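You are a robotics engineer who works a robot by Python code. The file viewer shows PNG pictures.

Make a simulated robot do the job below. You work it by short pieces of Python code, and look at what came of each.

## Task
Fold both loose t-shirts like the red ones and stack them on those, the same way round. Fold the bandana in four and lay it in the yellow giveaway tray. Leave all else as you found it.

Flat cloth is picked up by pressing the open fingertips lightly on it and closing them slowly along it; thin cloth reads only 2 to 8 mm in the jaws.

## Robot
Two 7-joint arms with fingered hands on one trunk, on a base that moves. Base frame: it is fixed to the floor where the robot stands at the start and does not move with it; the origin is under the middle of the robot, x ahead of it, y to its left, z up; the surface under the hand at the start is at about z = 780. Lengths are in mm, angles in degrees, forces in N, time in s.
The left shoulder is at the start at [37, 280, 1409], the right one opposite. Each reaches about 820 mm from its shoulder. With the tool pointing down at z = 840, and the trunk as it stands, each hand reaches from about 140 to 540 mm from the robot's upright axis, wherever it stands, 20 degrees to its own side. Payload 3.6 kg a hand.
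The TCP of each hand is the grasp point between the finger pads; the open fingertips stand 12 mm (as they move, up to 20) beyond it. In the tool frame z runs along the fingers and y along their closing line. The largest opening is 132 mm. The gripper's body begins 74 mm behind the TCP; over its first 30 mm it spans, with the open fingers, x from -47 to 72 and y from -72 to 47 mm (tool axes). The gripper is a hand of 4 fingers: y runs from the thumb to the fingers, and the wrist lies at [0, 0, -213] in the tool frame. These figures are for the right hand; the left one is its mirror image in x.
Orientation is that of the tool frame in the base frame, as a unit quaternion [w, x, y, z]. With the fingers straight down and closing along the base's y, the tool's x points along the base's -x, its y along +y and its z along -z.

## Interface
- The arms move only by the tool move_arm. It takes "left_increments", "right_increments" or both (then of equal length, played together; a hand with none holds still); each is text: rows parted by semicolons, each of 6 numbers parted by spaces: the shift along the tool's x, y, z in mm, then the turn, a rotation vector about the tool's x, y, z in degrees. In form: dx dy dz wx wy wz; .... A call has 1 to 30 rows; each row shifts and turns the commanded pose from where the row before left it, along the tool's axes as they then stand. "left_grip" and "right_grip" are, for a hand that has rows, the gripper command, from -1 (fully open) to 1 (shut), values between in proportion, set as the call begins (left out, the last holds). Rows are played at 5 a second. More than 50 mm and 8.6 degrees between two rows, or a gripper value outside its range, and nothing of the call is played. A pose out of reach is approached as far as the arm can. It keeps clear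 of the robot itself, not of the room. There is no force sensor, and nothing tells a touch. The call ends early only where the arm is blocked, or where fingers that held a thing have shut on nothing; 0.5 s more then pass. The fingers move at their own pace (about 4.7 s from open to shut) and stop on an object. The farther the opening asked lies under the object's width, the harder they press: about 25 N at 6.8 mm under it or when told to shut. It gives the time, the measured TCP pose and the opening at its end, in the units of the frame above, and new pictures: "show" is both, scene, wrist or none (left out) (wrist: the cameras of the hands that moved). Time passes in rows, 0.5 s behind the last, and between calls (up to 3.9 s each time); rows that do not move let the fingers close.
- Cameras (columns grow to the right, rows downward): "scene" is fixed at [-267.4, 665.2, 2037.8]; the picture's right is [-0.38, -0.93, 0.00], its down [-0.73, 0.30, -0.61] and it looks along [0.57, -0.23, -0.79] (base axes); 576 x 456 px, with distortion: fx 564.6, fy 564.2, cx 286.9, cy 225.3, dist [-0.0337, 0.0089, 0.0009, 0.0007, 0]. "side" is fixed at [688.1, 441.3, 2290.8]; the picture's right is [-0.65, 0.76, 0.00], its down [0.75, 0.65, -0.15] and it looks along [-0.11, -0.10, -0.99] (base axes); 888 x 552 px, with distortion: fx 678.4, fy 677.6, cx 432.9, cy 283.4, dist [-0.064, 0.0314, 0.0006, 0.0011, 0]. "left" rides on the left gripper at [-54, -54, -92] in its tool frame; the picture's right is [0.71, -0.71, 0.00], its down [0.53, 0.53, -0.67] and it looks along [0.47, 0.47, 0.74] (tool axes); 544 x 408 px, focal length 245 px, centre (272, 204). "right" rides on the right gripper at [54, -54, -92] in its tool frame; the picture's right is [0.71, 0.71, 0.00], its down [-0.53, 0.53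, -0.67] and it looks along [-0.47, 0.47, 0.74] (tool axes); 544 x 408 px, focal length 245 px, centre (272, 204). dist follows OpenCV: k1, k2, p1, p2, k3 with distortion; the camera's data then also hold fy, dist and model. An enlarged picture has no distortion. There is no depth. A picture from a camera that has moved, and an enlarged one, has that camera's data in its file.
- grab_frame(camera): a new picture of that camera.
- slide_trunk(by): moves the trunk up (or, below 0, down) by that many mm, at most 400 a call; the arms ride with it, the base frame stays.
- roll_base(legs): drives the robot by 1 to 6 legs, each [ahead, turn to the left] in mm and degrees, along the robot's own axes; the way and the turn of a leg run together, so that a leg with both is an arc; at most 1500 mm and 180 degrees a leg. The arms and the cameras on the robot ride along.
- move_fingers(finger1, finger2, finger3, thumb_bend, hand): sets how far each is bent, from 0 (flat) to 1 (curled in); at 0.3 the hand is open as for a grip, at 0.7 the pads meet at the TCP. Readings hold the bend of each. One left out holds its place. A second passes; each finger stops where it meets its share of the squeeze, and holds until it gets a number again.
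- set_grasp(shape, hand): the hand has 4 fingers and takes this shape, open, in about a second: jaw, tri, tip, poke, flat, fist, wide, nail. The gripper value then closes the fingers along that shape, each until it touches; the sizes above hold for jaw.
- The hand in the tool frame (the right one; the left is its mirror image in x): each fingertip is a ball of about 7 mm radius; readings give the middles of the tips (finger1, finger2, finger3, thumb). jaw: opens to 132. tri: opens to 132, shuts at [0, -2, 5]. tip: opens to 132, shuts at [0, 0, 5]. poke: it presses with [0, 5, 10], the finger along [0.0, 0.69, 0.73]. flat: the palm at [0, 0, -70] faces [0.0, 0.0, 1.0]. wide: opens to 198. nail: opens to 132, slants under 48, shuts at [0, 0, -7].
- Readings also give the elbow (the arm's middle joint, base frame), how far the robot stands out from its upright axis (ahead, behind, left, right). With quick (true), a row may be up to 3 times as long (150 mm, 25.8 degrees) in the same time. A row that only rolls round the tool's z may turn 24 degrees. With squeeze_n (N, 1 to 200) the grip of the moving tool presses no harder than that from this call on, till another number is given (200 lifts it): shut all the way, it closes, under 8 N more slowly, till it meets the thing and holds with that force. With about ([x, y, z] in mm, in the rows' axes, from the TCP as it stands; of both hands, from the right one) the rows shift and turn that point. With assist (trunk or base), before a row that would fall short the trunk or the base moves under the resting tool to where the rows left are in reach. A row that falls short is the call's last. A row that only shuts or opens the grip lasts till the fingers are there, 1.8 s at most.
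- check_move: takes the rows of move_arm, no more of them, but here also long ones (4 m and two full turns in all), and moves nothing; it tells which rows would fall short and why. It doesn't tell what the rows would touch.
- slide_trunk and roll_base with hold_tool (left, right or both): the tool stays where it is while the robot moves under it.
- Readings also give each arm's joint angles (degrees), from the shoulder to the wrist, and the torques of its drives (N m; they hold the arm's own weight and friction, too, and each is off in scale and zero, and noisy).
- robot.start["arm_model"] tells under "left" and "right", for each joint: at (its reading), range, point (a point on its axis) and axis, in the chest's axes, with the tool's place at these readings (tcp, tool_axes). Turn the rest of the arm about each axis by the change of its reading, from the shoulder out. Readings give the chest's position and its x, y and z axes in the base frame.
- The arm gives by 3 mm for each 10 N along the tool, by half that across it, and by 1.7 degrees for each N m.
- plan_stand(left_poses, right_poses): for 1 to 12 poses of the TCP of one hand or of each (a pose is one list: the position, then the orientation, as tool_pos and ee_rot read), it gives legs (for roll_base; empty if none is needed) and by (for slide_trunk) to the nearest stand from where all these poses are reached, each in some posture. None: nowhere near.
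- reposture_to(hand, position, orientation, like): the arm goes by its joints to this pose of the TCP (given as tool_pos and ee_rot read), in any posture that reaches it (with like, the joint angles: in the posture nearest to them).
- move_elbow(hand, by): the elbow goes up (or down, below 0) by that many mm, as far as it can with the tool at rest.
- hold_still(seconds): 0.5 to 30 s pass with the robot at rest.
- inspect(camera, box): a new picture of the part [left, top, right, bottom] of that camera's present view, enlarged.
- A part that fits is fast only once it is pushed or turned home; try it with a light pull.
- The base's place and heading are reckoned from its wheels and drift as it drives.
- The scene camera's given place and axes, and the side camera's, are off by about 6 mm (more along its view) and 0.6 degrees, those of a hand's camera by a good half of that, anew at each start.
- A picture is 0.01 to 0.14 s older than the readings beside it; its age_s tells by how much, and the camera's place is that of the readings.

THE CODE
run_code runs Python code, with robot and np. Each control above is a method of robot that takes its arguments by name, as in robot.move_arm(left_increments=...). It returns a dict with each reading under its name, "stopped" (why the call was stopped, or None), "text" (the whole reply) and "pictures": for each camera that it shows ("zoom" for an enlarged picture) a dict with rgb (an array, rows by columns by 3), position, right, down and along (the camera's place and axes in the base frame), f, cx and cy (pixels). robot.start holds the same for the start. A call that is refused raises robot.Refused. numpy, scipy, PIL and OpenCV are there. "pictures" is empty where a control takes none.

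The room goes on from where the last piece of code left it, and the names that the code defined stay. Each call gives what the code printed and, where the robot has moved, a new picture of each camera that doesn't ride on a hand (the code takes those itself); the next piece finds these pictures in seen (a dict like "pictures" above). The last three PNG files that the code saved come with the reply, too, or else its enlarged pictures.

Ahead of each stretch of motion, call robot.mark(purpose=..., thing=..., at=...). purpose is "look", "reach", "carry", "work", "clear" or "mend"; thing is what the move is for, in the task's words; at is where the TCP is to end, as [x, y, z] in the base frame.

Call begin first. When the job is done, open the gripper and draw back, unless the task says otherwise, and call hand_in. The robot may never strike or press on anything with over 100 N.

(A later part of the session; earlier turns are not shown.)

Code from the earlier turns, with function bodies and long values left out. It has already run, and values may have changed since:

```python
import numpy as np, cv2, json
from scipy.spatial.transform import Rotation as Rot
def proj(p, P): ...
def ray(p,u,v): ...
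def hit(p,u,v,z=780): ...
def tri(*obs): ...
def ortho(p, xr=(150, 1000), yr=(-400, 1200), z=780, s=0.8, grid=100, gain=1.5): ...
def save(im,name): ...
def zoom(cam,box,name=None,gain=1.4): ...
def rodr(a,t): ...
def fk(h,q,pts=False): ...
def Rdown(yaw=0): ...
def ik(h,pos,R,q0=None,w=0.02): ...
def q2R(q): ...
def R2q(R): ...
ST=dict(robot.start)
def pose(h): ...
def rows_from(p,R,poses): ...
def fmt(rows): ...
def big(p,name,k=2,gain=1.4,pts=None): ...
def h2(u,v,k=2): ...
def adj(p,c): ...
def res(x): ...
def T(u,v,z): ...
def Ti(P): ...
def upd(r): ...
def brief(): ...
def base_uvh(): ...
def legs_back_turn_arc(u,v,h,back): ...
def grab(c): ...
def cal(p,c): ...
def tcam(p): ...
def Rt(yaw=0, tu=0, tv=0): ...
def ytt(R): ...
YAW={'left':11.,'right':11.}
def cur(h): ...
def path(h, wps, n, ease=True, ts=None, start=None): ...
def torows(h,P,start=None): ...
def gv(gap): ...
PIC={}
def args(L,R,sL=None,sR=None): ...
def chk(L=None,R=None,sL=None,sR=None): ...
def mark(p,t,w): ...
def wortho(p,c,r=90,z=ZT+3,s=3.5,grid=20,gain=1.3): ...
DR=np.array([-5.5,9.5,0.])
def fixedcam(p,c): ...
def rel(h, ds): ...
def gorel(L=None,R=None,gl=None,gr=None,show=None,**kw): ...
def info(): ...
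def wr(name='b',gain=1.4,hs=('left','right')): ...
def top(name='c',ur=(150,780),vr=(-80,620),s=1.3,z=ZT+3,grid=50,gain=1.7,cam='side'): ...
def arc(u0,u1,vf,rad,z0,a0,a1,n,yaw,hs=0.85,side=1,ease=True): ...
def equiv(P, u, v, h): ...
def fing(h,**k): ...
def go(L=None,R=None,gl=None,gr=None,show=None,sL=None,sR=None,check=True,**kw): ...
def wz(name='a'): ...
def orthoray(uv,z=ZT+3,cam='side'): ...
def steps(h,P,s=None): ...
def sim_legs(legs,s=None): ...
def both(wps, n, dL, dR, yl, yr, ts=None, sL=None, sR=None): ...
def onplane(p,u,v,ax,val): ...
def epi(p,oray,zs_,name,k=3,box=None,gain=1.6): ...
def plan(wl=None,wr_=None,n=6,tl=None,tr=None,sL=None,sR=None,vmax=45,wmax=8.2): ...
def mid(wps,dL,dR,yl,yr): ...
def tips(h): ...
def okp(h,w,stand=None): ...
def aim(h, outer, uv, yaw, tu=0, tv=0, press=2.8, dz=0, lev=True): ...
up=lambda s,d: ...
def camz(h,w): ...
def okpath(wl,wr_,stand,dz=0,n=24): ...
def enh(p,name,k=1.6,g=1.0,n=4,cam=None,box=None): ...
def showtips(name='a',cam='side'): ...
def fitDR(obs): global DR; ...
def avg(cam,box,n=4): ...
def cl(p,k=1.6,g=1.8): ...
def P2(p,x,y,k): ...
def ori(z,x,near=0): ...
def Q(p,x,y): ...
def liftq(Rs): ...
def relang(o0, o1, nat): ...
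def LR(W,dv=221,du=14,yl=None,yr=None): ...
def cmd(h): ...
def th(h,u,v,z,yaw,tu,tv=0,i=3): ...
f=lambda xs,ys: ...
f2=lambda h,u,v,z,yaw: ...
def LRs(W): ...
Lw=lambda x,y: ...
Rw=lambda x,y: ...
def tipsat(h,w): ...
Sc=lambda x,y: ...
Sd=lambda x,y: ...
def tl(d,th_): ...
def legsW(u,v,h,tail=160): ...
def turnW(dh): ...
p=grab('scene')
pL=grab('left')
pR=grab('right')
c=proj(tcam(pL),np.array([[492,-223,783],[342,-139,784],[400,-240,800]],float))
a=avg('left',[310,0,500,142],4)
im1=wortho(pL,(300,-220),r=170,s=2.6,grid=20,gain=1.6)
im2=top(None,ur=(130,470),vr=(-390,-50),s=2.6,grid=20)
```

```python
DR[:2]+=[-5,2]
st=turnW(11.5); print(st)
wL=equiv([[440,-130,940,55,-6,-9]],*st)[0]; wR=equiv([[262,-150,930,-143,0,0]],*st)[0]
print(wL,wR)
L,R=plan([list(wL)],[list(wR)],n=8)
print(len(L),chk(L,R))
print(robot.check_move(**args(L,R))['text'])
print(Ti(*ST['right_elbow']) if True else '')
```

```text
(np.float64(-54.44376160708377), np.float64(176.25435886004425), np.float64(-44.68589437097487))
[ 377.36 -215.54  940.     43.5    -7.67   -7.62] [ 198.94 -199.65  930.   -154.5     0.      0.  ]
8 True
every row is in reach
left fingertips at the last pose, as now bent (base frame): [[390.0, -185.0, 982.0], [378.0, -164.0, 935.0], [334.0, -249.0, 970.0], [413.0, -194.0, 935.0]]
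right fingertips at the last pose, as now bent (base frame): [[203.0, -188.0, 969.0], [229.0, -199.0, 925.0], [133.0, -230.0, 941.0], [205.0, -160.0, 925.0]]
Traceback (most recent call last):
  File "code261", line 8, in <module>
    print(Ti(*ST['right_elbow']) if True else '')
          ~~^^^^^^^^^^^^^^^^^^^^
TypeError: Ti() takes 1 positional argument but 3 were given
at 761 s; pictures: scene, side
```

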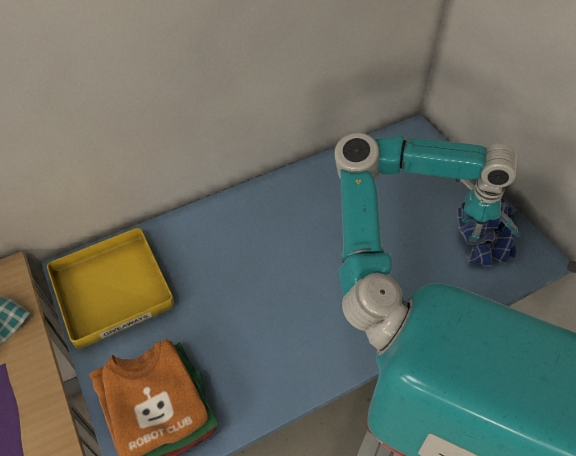

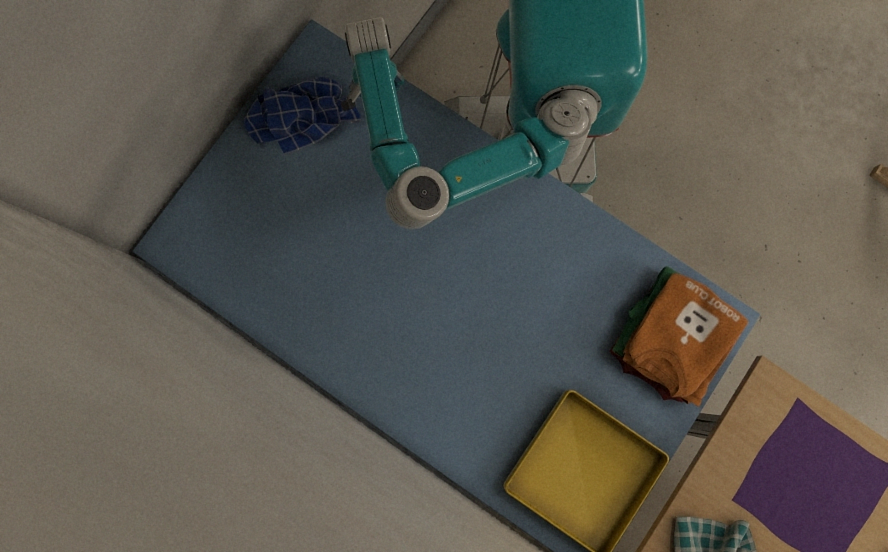

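```python
mark('reach','bandana',wL)
r=go(L[:4],R[:4])
print(Ti(ST['right_elbow']),cur('left'),cur('right'))
if Ti(ST['right_elbow'])[1]>-306:
    r=go(L[4:],R[4:],show='wrist')
    print(Ti(ST['right_elbow']),cur('left'),cur('right'))
e=Ti(ST['right_elbow']); u0,v0,h0=base_uvh(); W=np.array([u0,v0])+54*np.array([np.cos(np.radians(h0)),np.sin(np.radians(h0))])
for dh in(5,8,11.5): print(dh, W+Rot.from_euler('z',dh,degrees=True).as_matrix()[:2,:2]@(e[:2]-W))
wr('a')
```

```text
[-145.82 -293.4  1195.9 ] [ 340.33 -139.37  964.7    44.36   -3.96   -3.59] [ 124.74 -192.81  957.5  -154.05   -0.11   -0.02]
[ -80.06 -270.89 1171.1 ] [ 377.35 -215.26  940.5    43.78   -7.6    -7.5 ] [ 199.25 -200.47  930.3  -154.63   -0.11   -0.02]
5 [ -44.16 -274.91]
8 [ -22.5  -275.81]
11.5 [   2.8  -275.43]
at 765 s; pictures: scene, side, a.png
```

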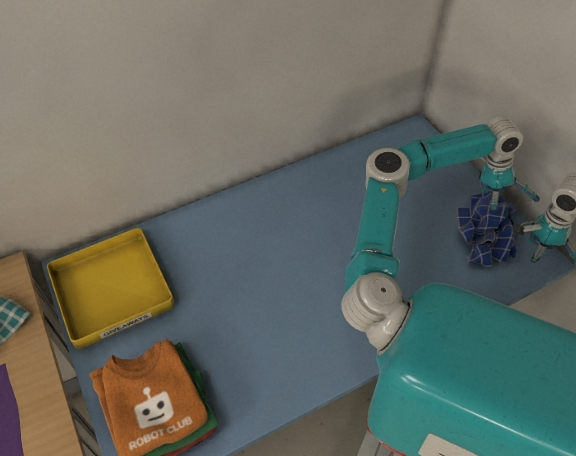

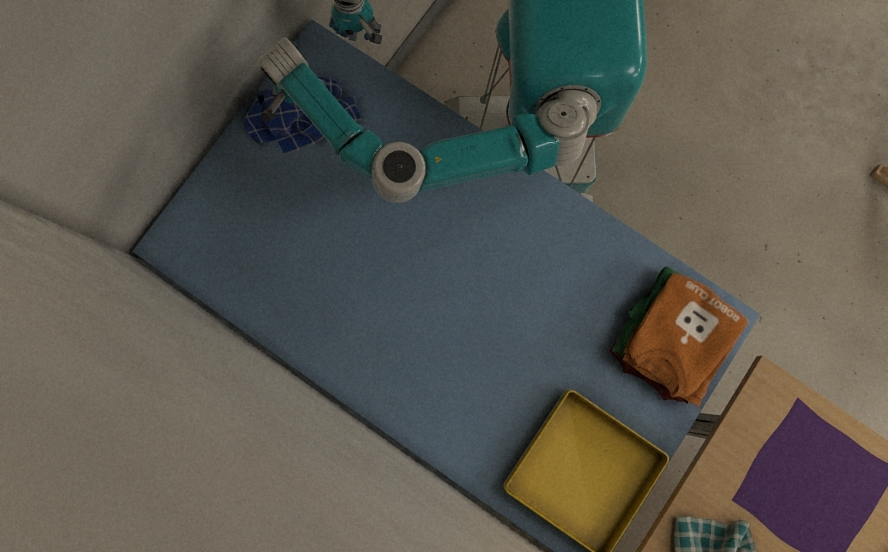

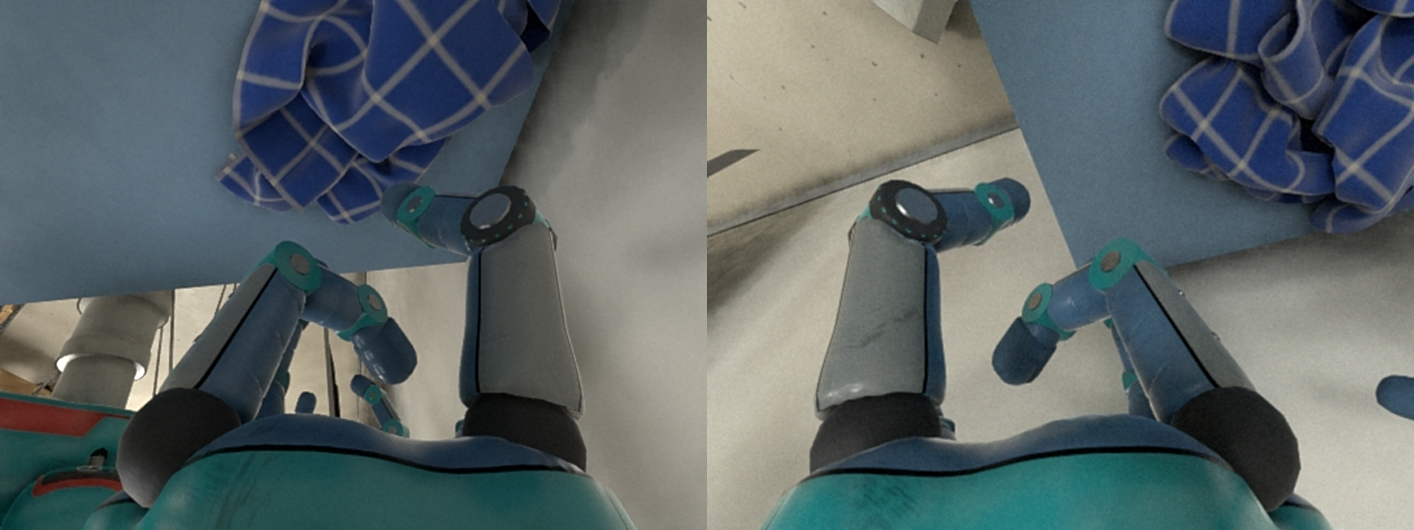

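```python
mark('reach','bandana',[440,-130,940])
r=upd(robot.roll_base(legs=[[0,11.5]])); print(r['stopped'],base_uvh(),cur('left'),cur('right'),Ti(ST['right_elbow']))
YAW['left']=cur('left')[3]; YAW['right']=cur('right')[3]
PIC['left']=grab('left'); PIC['right']=grab('right'); wr('a')
im1=wortho(PIC['left'],(420,-220),r=130,s=3.2,grid=20,gain=1.6); im2=wortho(PIC['right'],(350,-200),r=130,s=3.2,grid=20,gain=1.6)
save(np.hstack([im1,im2]),'b')
im=top('c',ur=(220,560),vr=(-390,-50),s=2.6,grid=20)
```

```text
None [-52.05 176.69 -44.59] [ 441.7  -129.92  940.9    55.38   -6.02   -9.38] [ 264.82 -150.51  930.7  -143.03   -0.08   -0.14] [   5.86 -275.82 1171.  ]
at 766 s; pictures: scene, side, a.png, b.png, c.png
```

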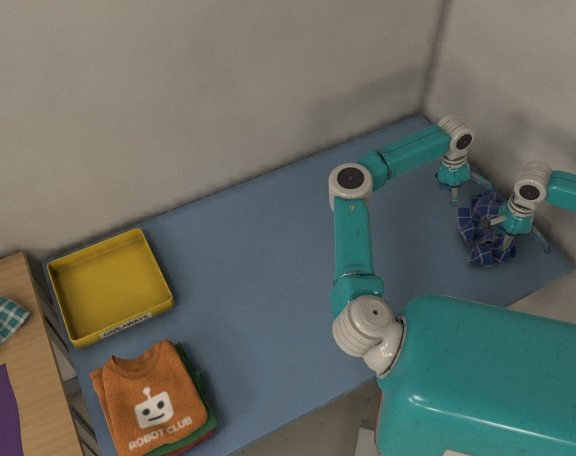

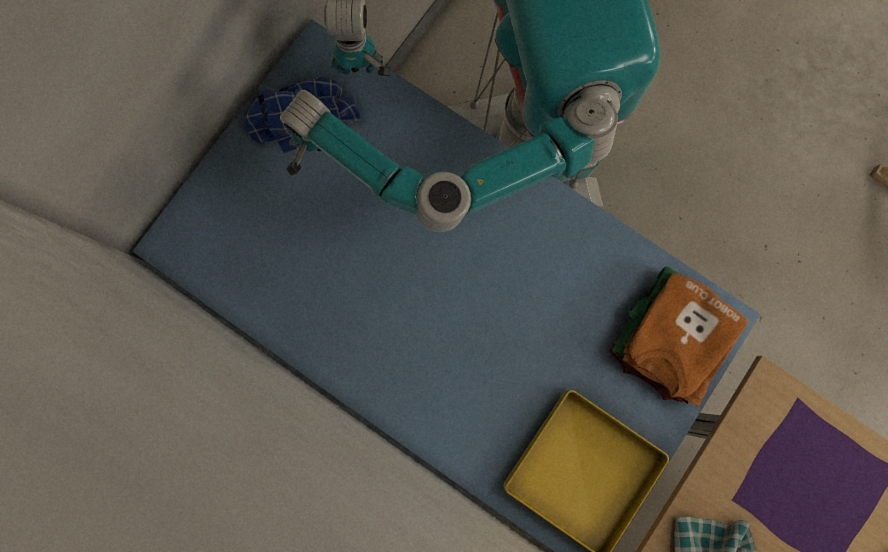

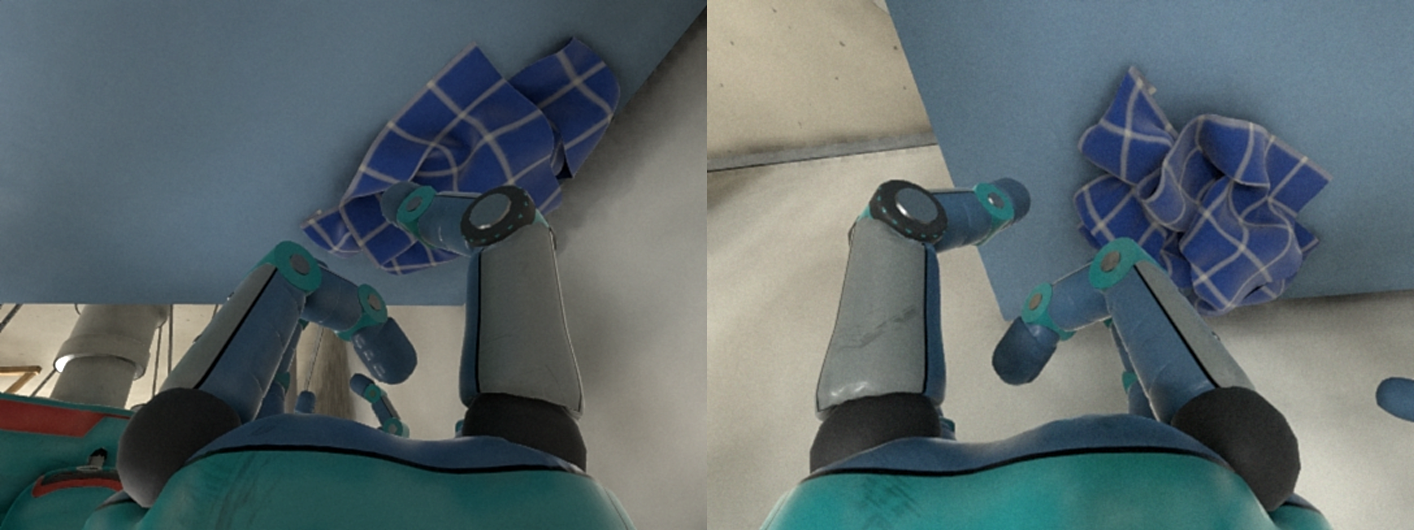

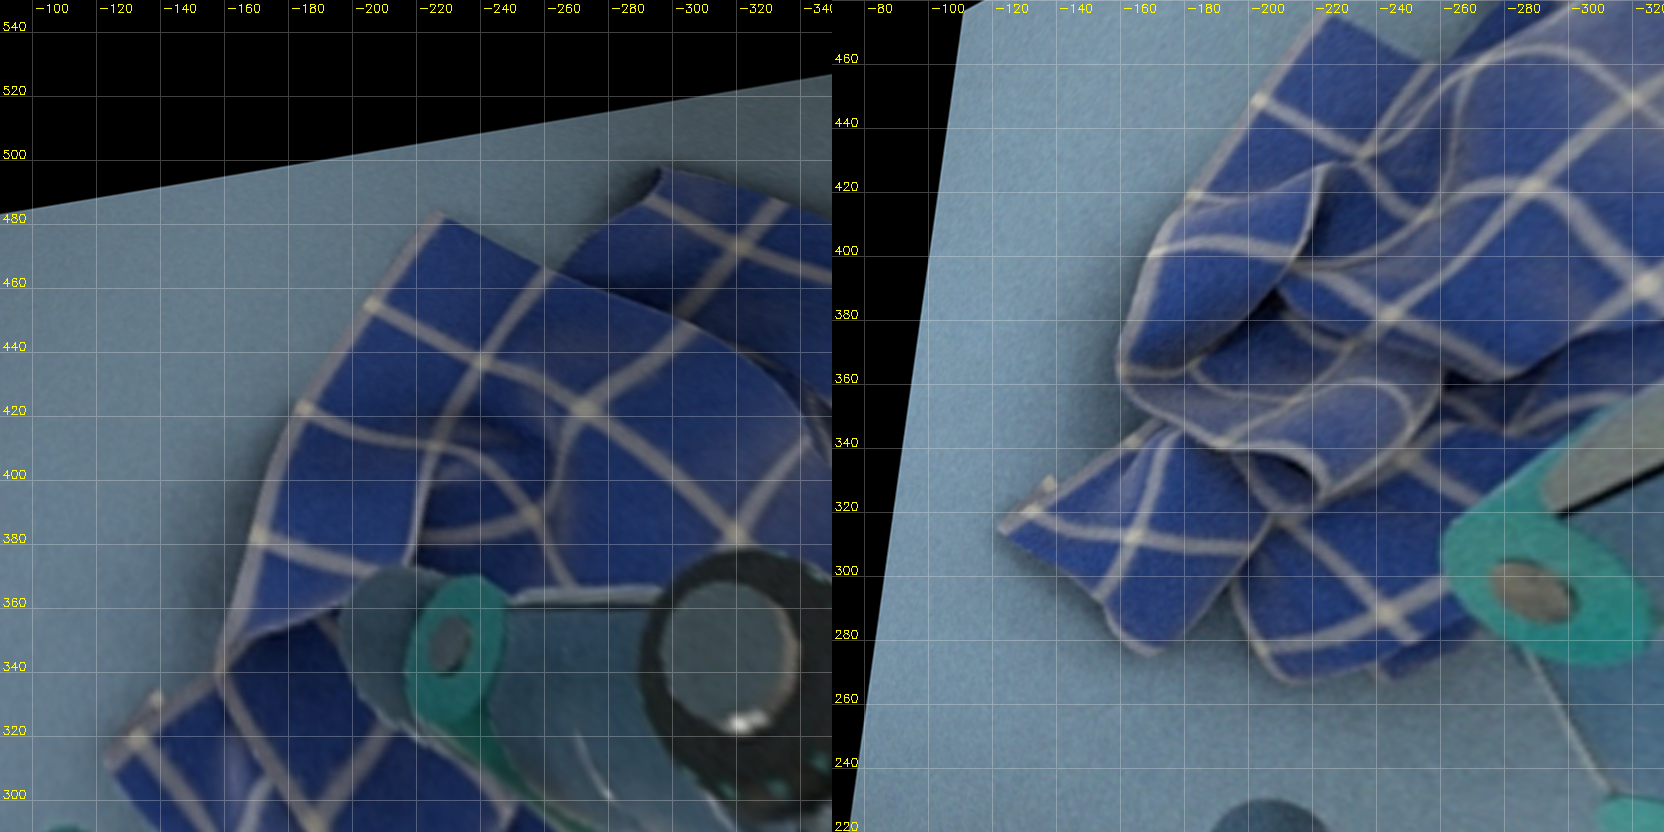

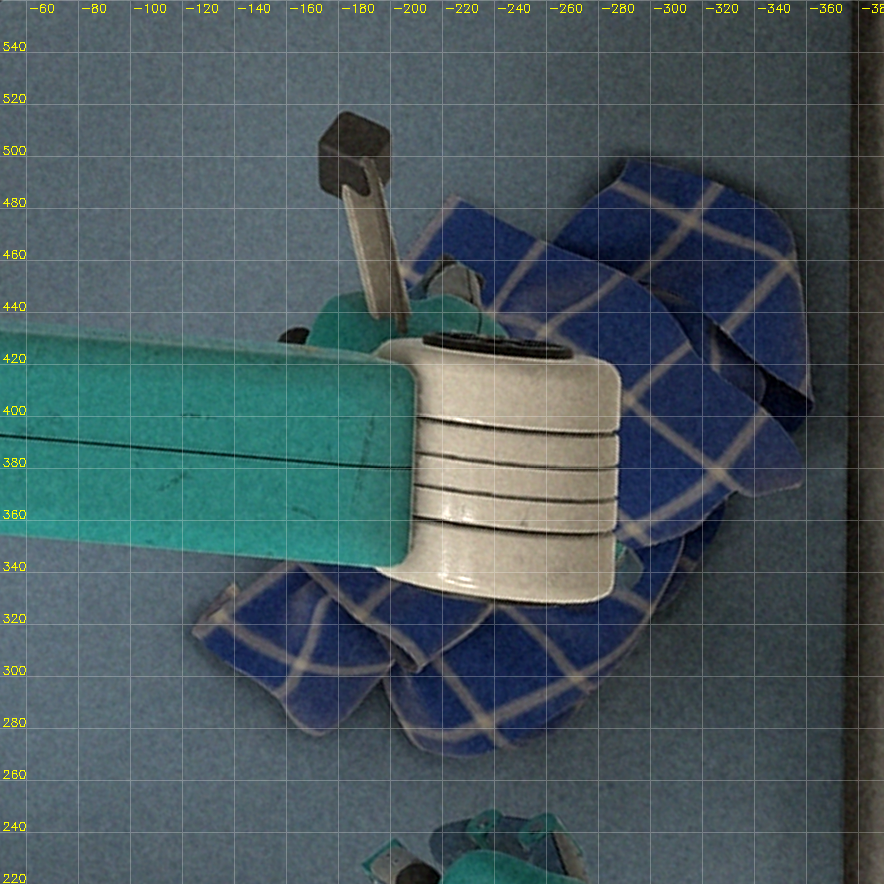

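```python
gA=aim('left',3,(473.5,-229),56,*tl((-.56,-.83),22),press=3.2)
print(np.round(gA,1),tipsat('left',gA).round(0),camz('left',gA))
mark('reach','bandana',gA)
L,_=plan([up(gA,60),up(gA,16)],None,n=5)
r=go(L,None,show='wrist')
print(cur('left'),tips('left').round(1))
p=avg('left',[190,100,380,243],2); big(p,'a',1.7,1.7,pts=tipsat('left',gA)[[1,3]]-[0,0,8])
save(wortho(PIC['left'],(460,-220),r=60,s=7,grid=10,gain=1.7),'b')
```

```text
[ 455.4 -214.6  795.6   56.   -12.3  -18.3] [[ 455. -216.  838.]
 [ 435. -204.  791.]
 [ 407. -286.  843.]
 [ 474. -229.  791.]] 861.0
[ 455.4  -215.32  811.4    55.9   -12.35  -18.18] [[ 455.  -217.2  854.1]
 [ 435.3 -204.4  806.5]
 [ 407.  -286.5  858.7]
 [ 473.4 -229.7  806.4]]
at 768 s; pictures: scene, side, a.png, b.png
```

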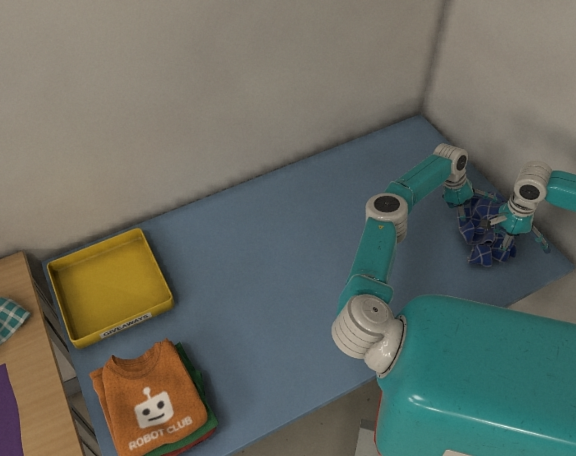

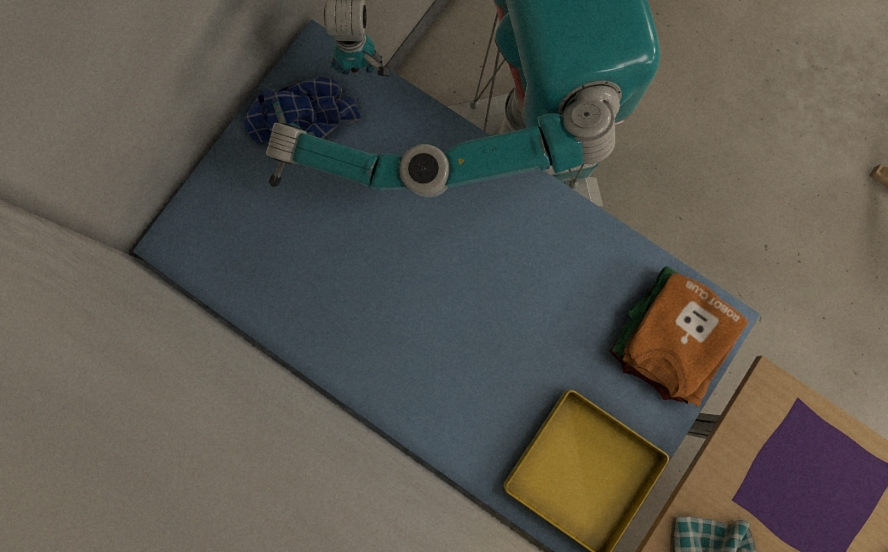

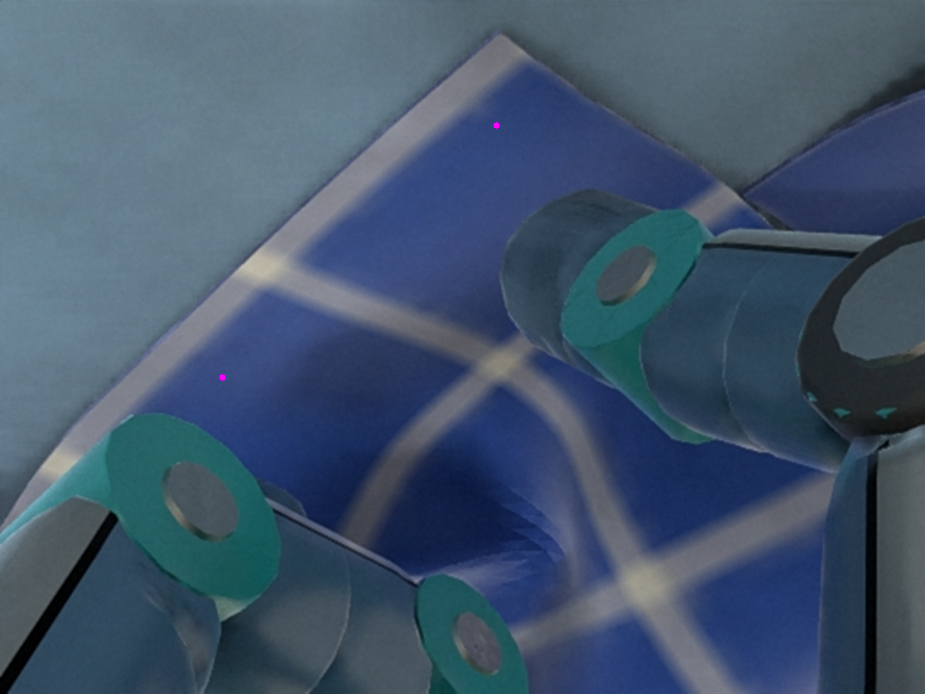

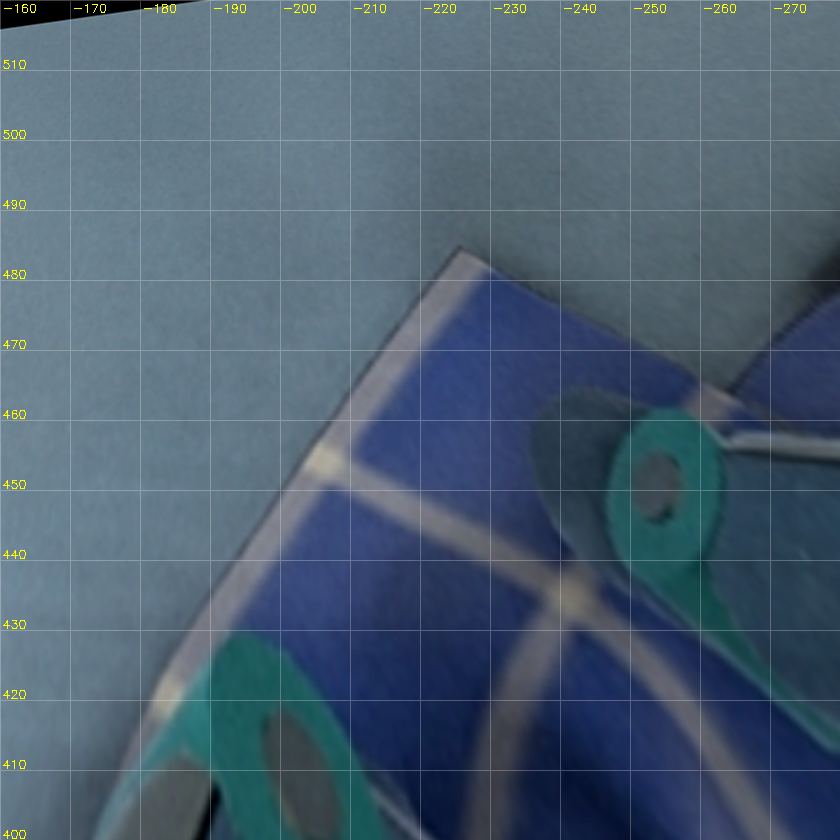

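```python
gA=aim('left',3,(475,-229.5),56,*tl((-.56,-.83),22),press=3.0)
r=go(np.array([up(gA,6),gA]),None,show='wrist')
print(np.round(gA,1),cur('left'),tips('left').round(1),ST['left_bend'],ST['left_joint torques'])
p=avg('left',[190,100,380,243],2); big(p,'a',1.7,1.7)
```

```text
[ 456.9 -215.1  795.8   56.   -12.3  -18.3] [ 457.2  -215.4   796.8    55.8   -12.42  -18.32] [[ 456.8 -217.1  839.5]
 [ 437.1 -204.4  791.9]
 [ 408.7 -286.3  844.4]
 [ 475.2 -229.8  791.8]] [1.0, 0.6, 0.01, 0.6] [10.04, 6.0, 1.99, 2.33, -0.02, -0.15, -0.06]
at 769 s; pictures: scene, side, a.png
```

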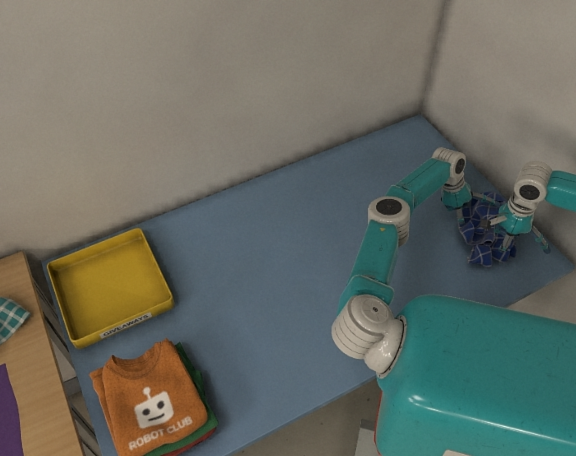

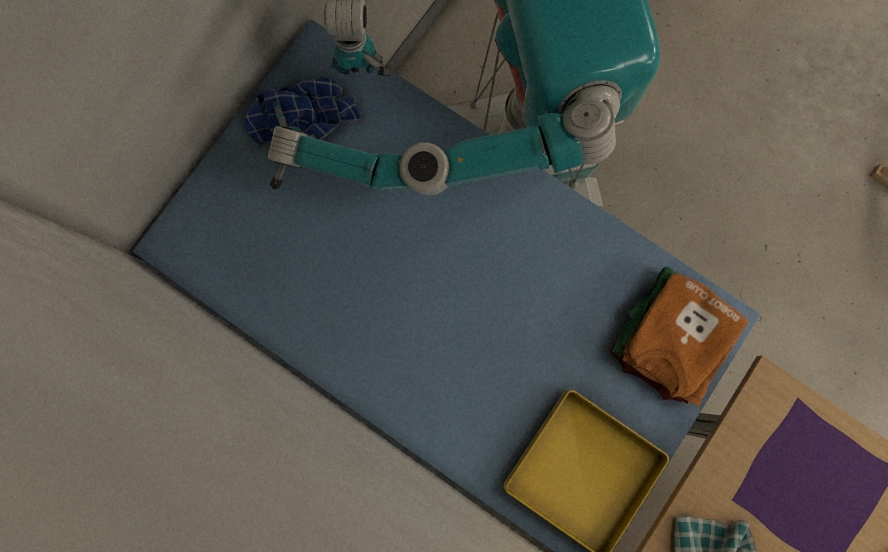

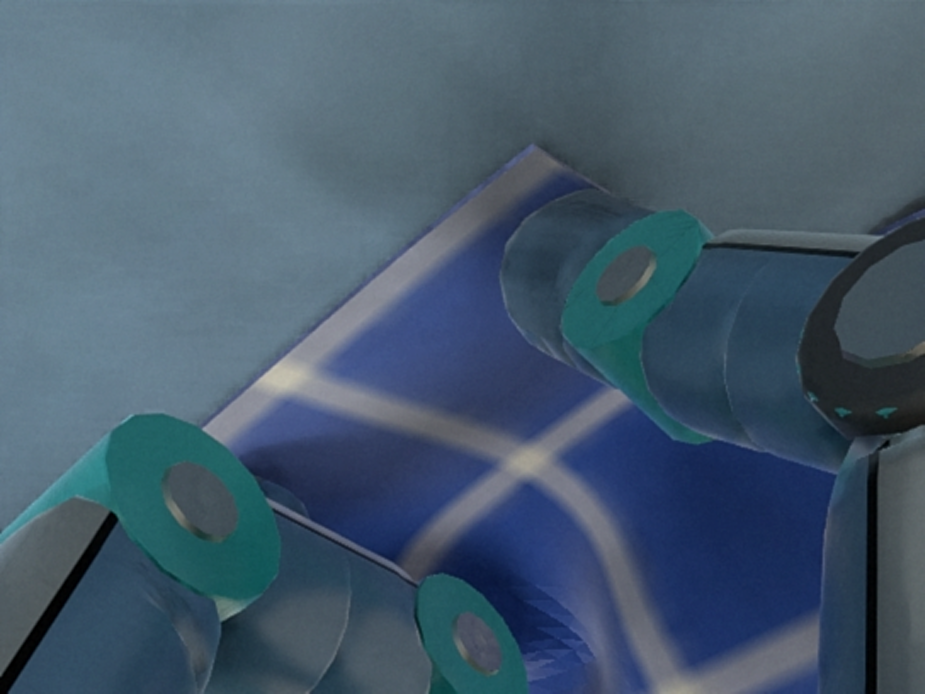

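```python
gA2=up(gA,-1.1)
r=go(np.array([gA2]),None,sL=gA); print(cur('left'))
fing('left',finger2=0.74,thumb_bend=0.735)
print(cur('left'))
p=avg('left',[190,100,380,243],2); big(p,'a',1.7,1.7)
```

```text
[ 457.28 -215.6   796.7    55.8   -12.42  -18.32]
left [1.0, 0.6, 0.01, 0.34] [[17.6, -0.7, -38.9], [0.4, 22.6, 7.7], [97.5, 0.2, -11.7], [-0.3, -16.9, 8.3]]
[ 457.24 -216.    799.2    55.8   -12.37  -18.43]
at 770 s; pictures: scene, side, a.png
```

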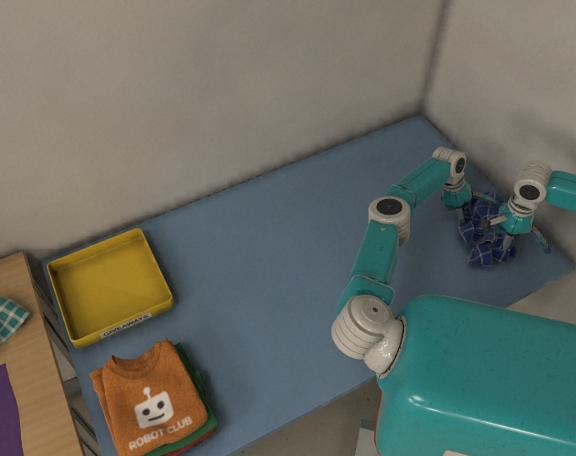

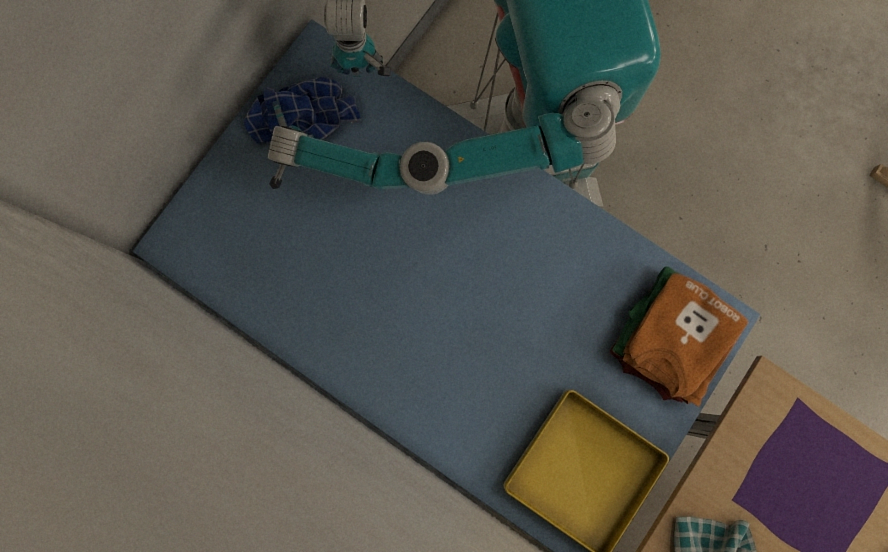

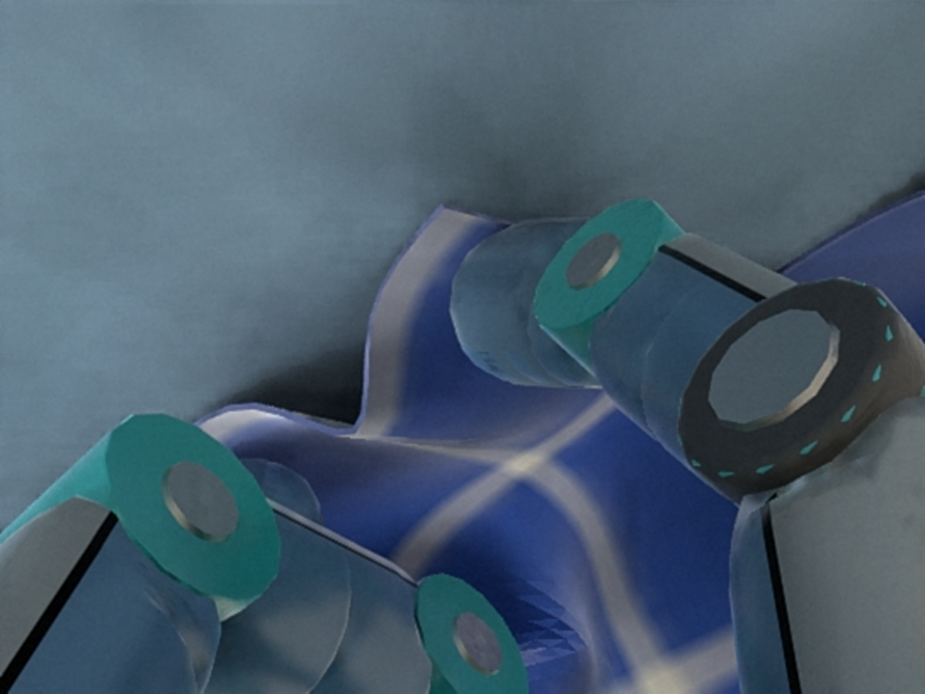

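```python
gA3=up(gA2,2.2)
r=go(np.array([gA3]),None,sL=gA2); print(cur('left'),ST['left_bend'],ST['left_fingertips'])
fing('left',finger2=0.74,thumb_bend=0.735)
print(cur('left'))
p=avg('left',[190,100,380,243],2); big(p,'a',1.7,1.7)
```

```text
[ 457.69 -215.54  799.8    55.8   -12.53  -18.37] [1.0, 0.59, 0.01, 0.66] [[17.6, -0.7, -38.9], [-0.2, 23.7, 7.9], [97.5, 0.2, -11.7], [0.6, -19.3, 7.8]]
left [1.0, 0.64, 0.01, 0.82] [[17.6, -0.7, -38.9], [-0.5, 13.1, 7.2], [97.5, 0.2, -11.7], [-0.6, 3.3, -1.4]]
[ 456.23 -215.1   798.7    56.16  -12.26  -18.56]
at 772 s; pictures: scene, side, a.png
```

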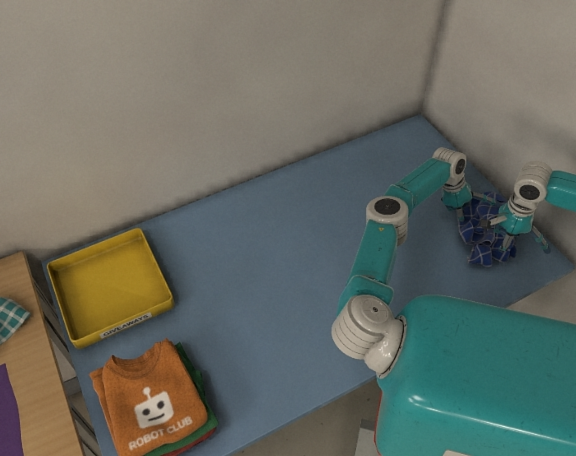

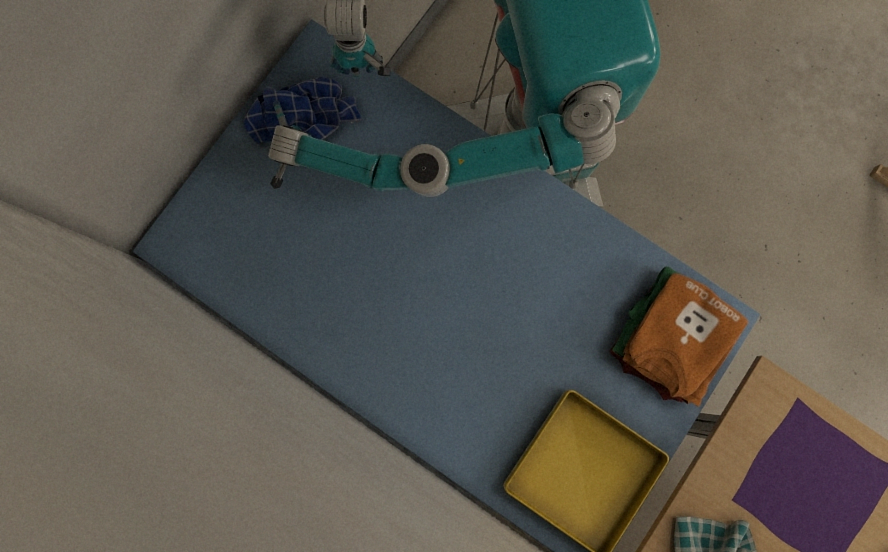

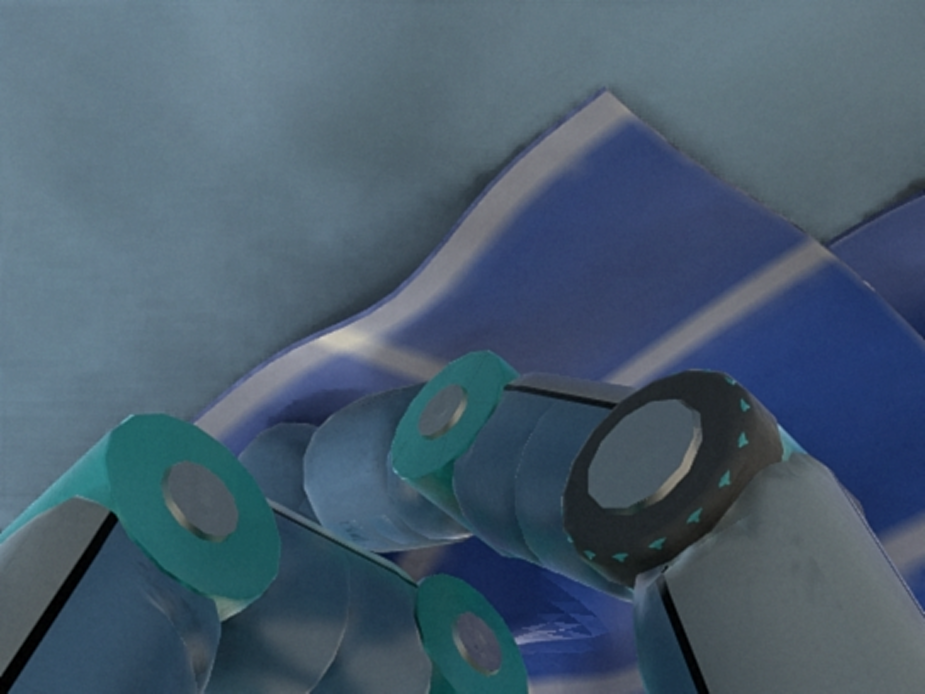

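```python
mark('mend','bandana',gA)
gU=up(gA,10)
r=go(np.array([gU]),None,sL=gA3)
fing('left',finger2=0.6,thumb_bend=0.6)
PIC['left']=grab('left')
print(cur('left'),tips('left').round(1))
p=avg('left',[190,100,380,243],2); big(p,'a',1.7,1.7,pts=tipsat('left',gA)[[1,3]]-[0,0,8])
save(wortho(PIC['left'],(460,-220),r=60,s=7,grid=10,gain=1.7),'b')
```

```text
left [1.0, 0.6, 0.01, 0.6] [[17.6, -0.7, -38.9], [0.2, 24.2, 4.9], [97.5, 0.2, -11.7], [-0.5, -18.9, 1.6]]
[ 457.88 -214.66  805.7    56.32  -12.03  -18.49] [[ 457.4 -216.4  848.4]
 [ 436.6 -202.9  801.1]
 [ 409.9 -286.   853.2]
 [ 473.5 -225.2  804.1]]
at 774 s; pictures: scene, side, a.png, b.png
```

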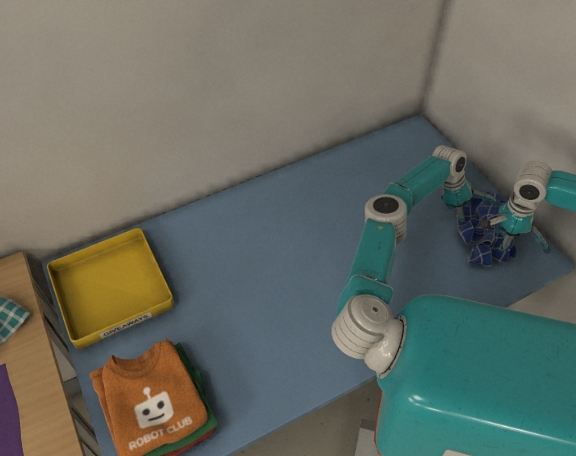

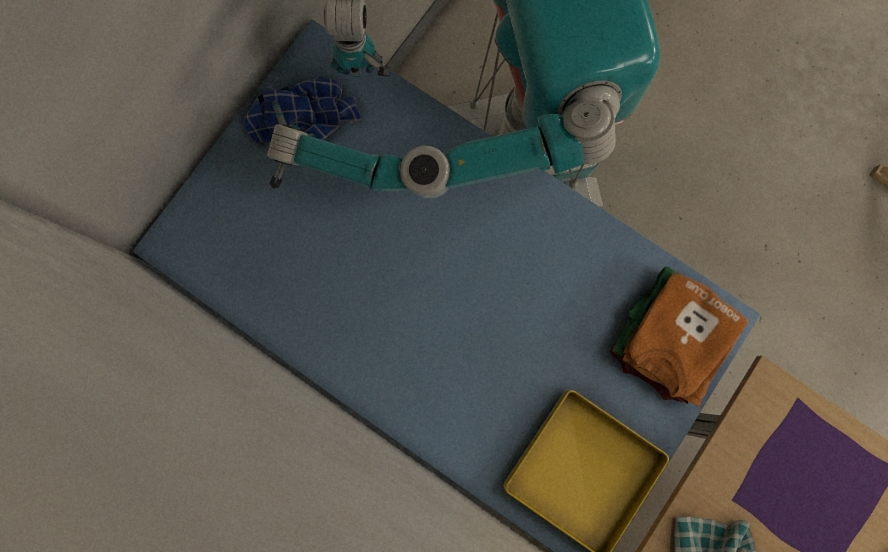

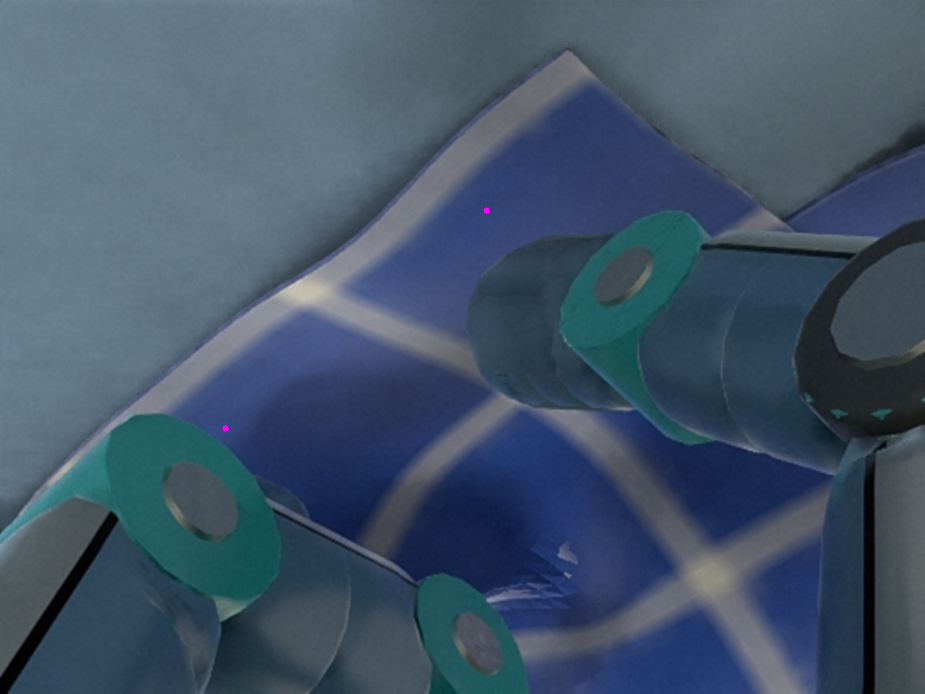

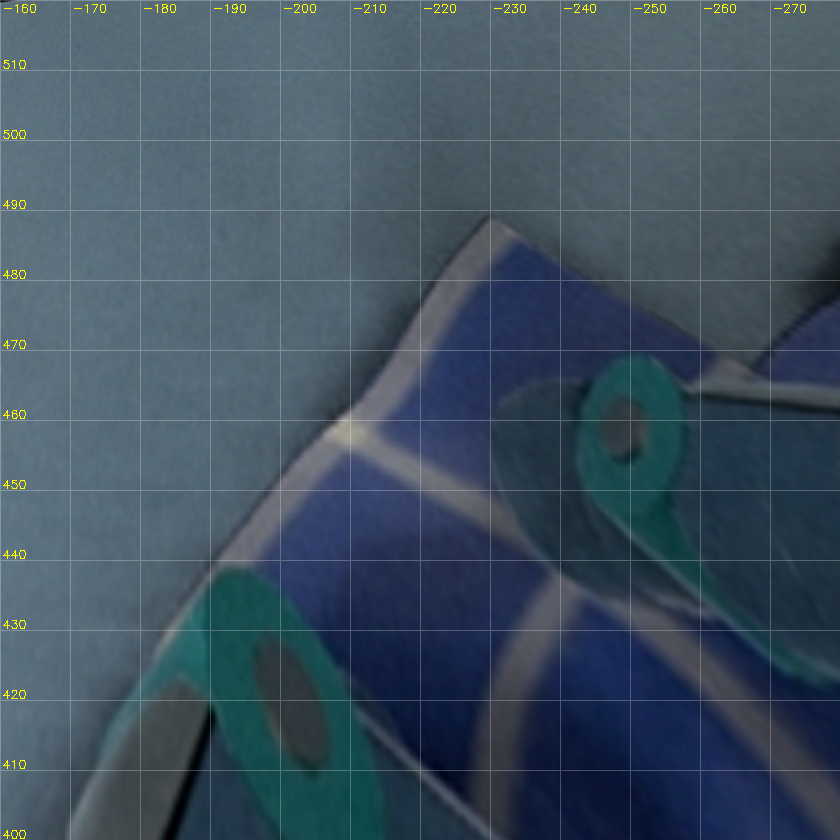

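```python
fing('left',finger2=0.59,thumb_bend=0.59)
print(tips('left').round(1))
```

```text
left [1.0, 0.59, 0.01, 0.59] [[17.6, -0.7, -38.9], [-0.3, 25.0, 5.6], [97.5, 0.2, -11.7], [0.2, -25.3, 4.8]]
[[ 457.3 -216.4  848.4]
 [ 436.  -202.3  800.3]
 [ 409.8 -286.   853.2]
 [ 477.8 -230.3  801.4]]
at 775 s; pictures: scene, side
```

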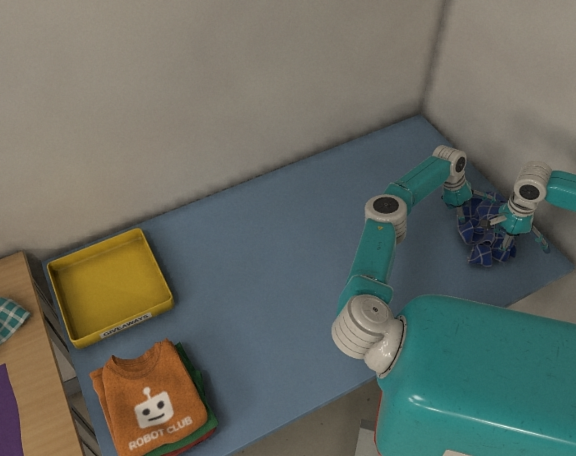

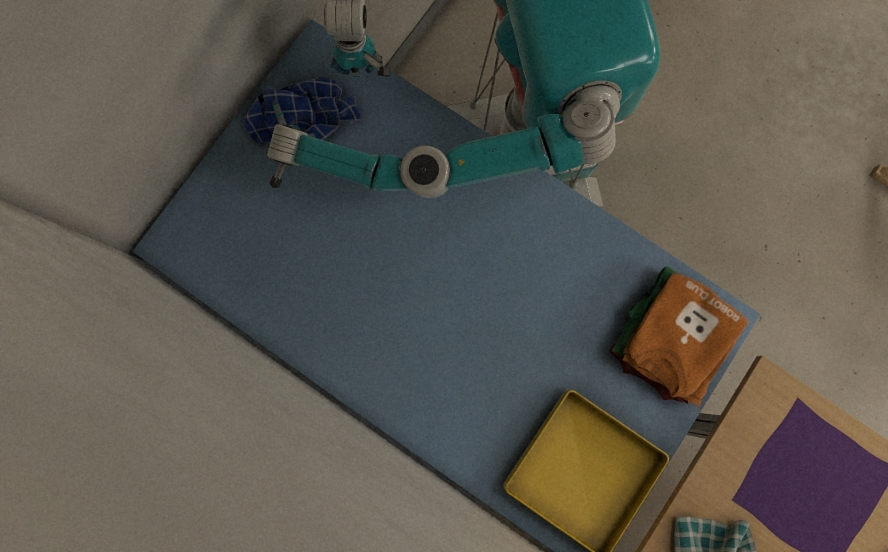

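```python
gA=[459.0,-219.3,795.9,56,-12.3,-18.3]
print(tipsat('left',gA).round(1))
mark('reach','bandana',gA)
r=go(np.array([up(gA,4),gA]),None); print(cur('left'),ST['left_fingertips'])
fing('left',finger2=0.63,thumb_bend=0.63); print(cur('left'))
p=avg('left',[190,100,380,243],2); big(p,'a',1.7,1.7)
```

```text
[[ 458.6 -221.1  838.6]
 [ 437.3 -206.8  790.6]
 [ 410.7 -290.5  843.3]
 [ 478.9 -235.1  791.5]]
[ 458.63 -219.35  797.     55.74  -12.37  -18.4 ] [[17.6, -0.7, -38.9], [-0.3, 25.0, 5.6], [97.5, 0.2, -11.7], [0.2, -25.3, 4.8]]
left [1.0, 0.64, 0.01, 0.64] [[17.6, -0.7, -38.9], [0.1, 17.0, 3.4], [97.5, 0.2, -11.7], [0.2, -15.6, 3.6]]
[ 458.85 -219.17  795.7    55.74  -12.42  -18.3 ]
at 777 s; pictures: scene, side, a.png
```

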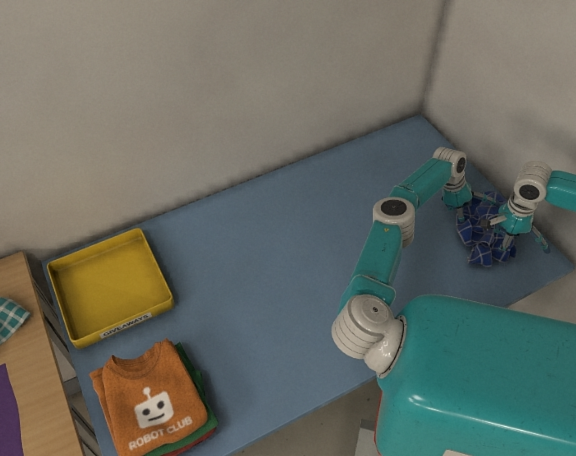

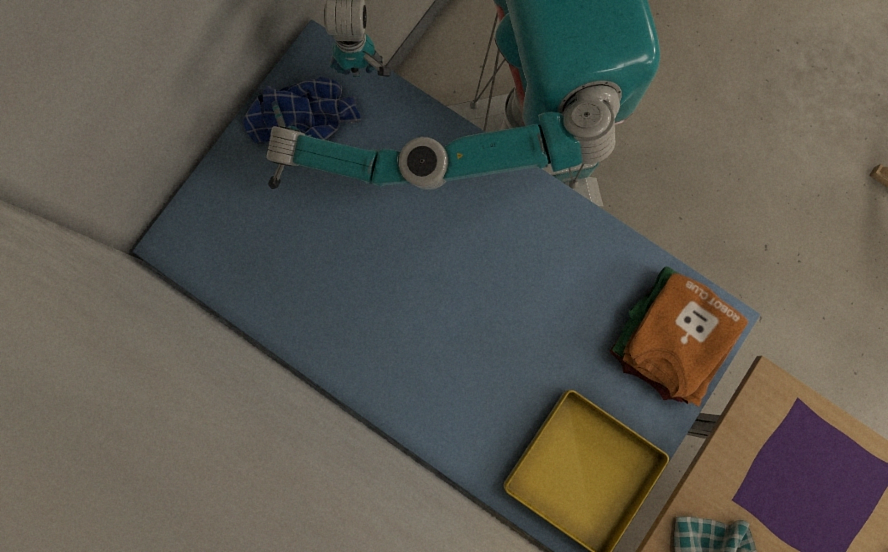

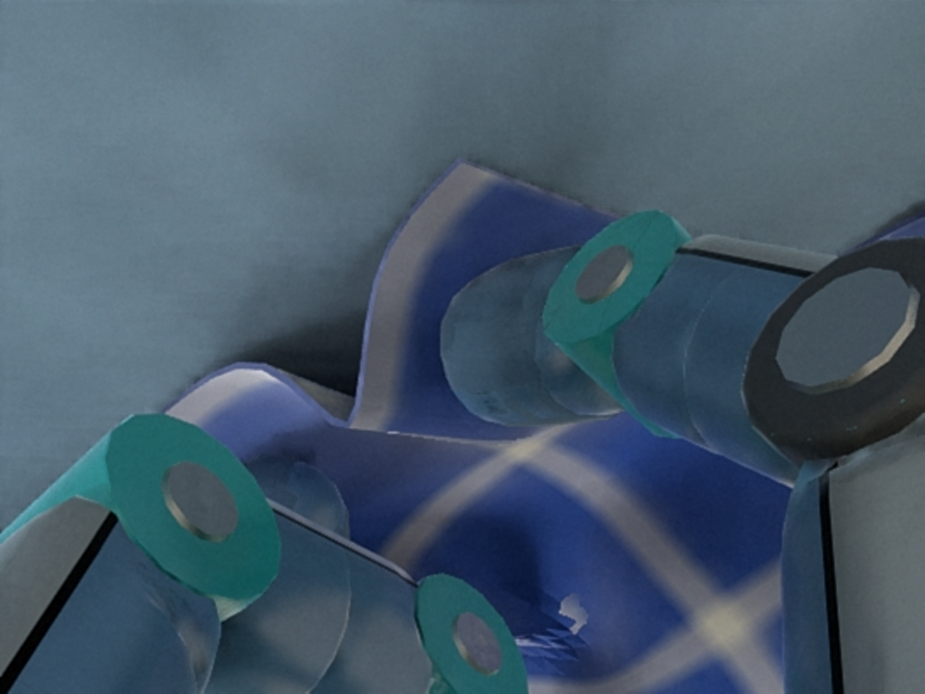

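```python
fing('left',finger2=0.74,thumb_bend=0.735); print(cur('left'),ST['left_opening'] if 'left_opening' in ST else [k for k in ST if 'open' in k])
p=avg('left',[190,100,380,243],2); big(p,'a',1.7,1.7)
```

```text
left [1.0, 0.68, 0.01, 0.73] [[17.6, -0.7, -38.9], [0.6, 9.3, 5.4], [97.5, 0.2, -11.7], [0.2, -3.0, 2.2]]
[ 458.34 -219.22  797.9    55.74  -12.42  -18.3 ] []
at 778 s; pictures: scene, side, a.png
```

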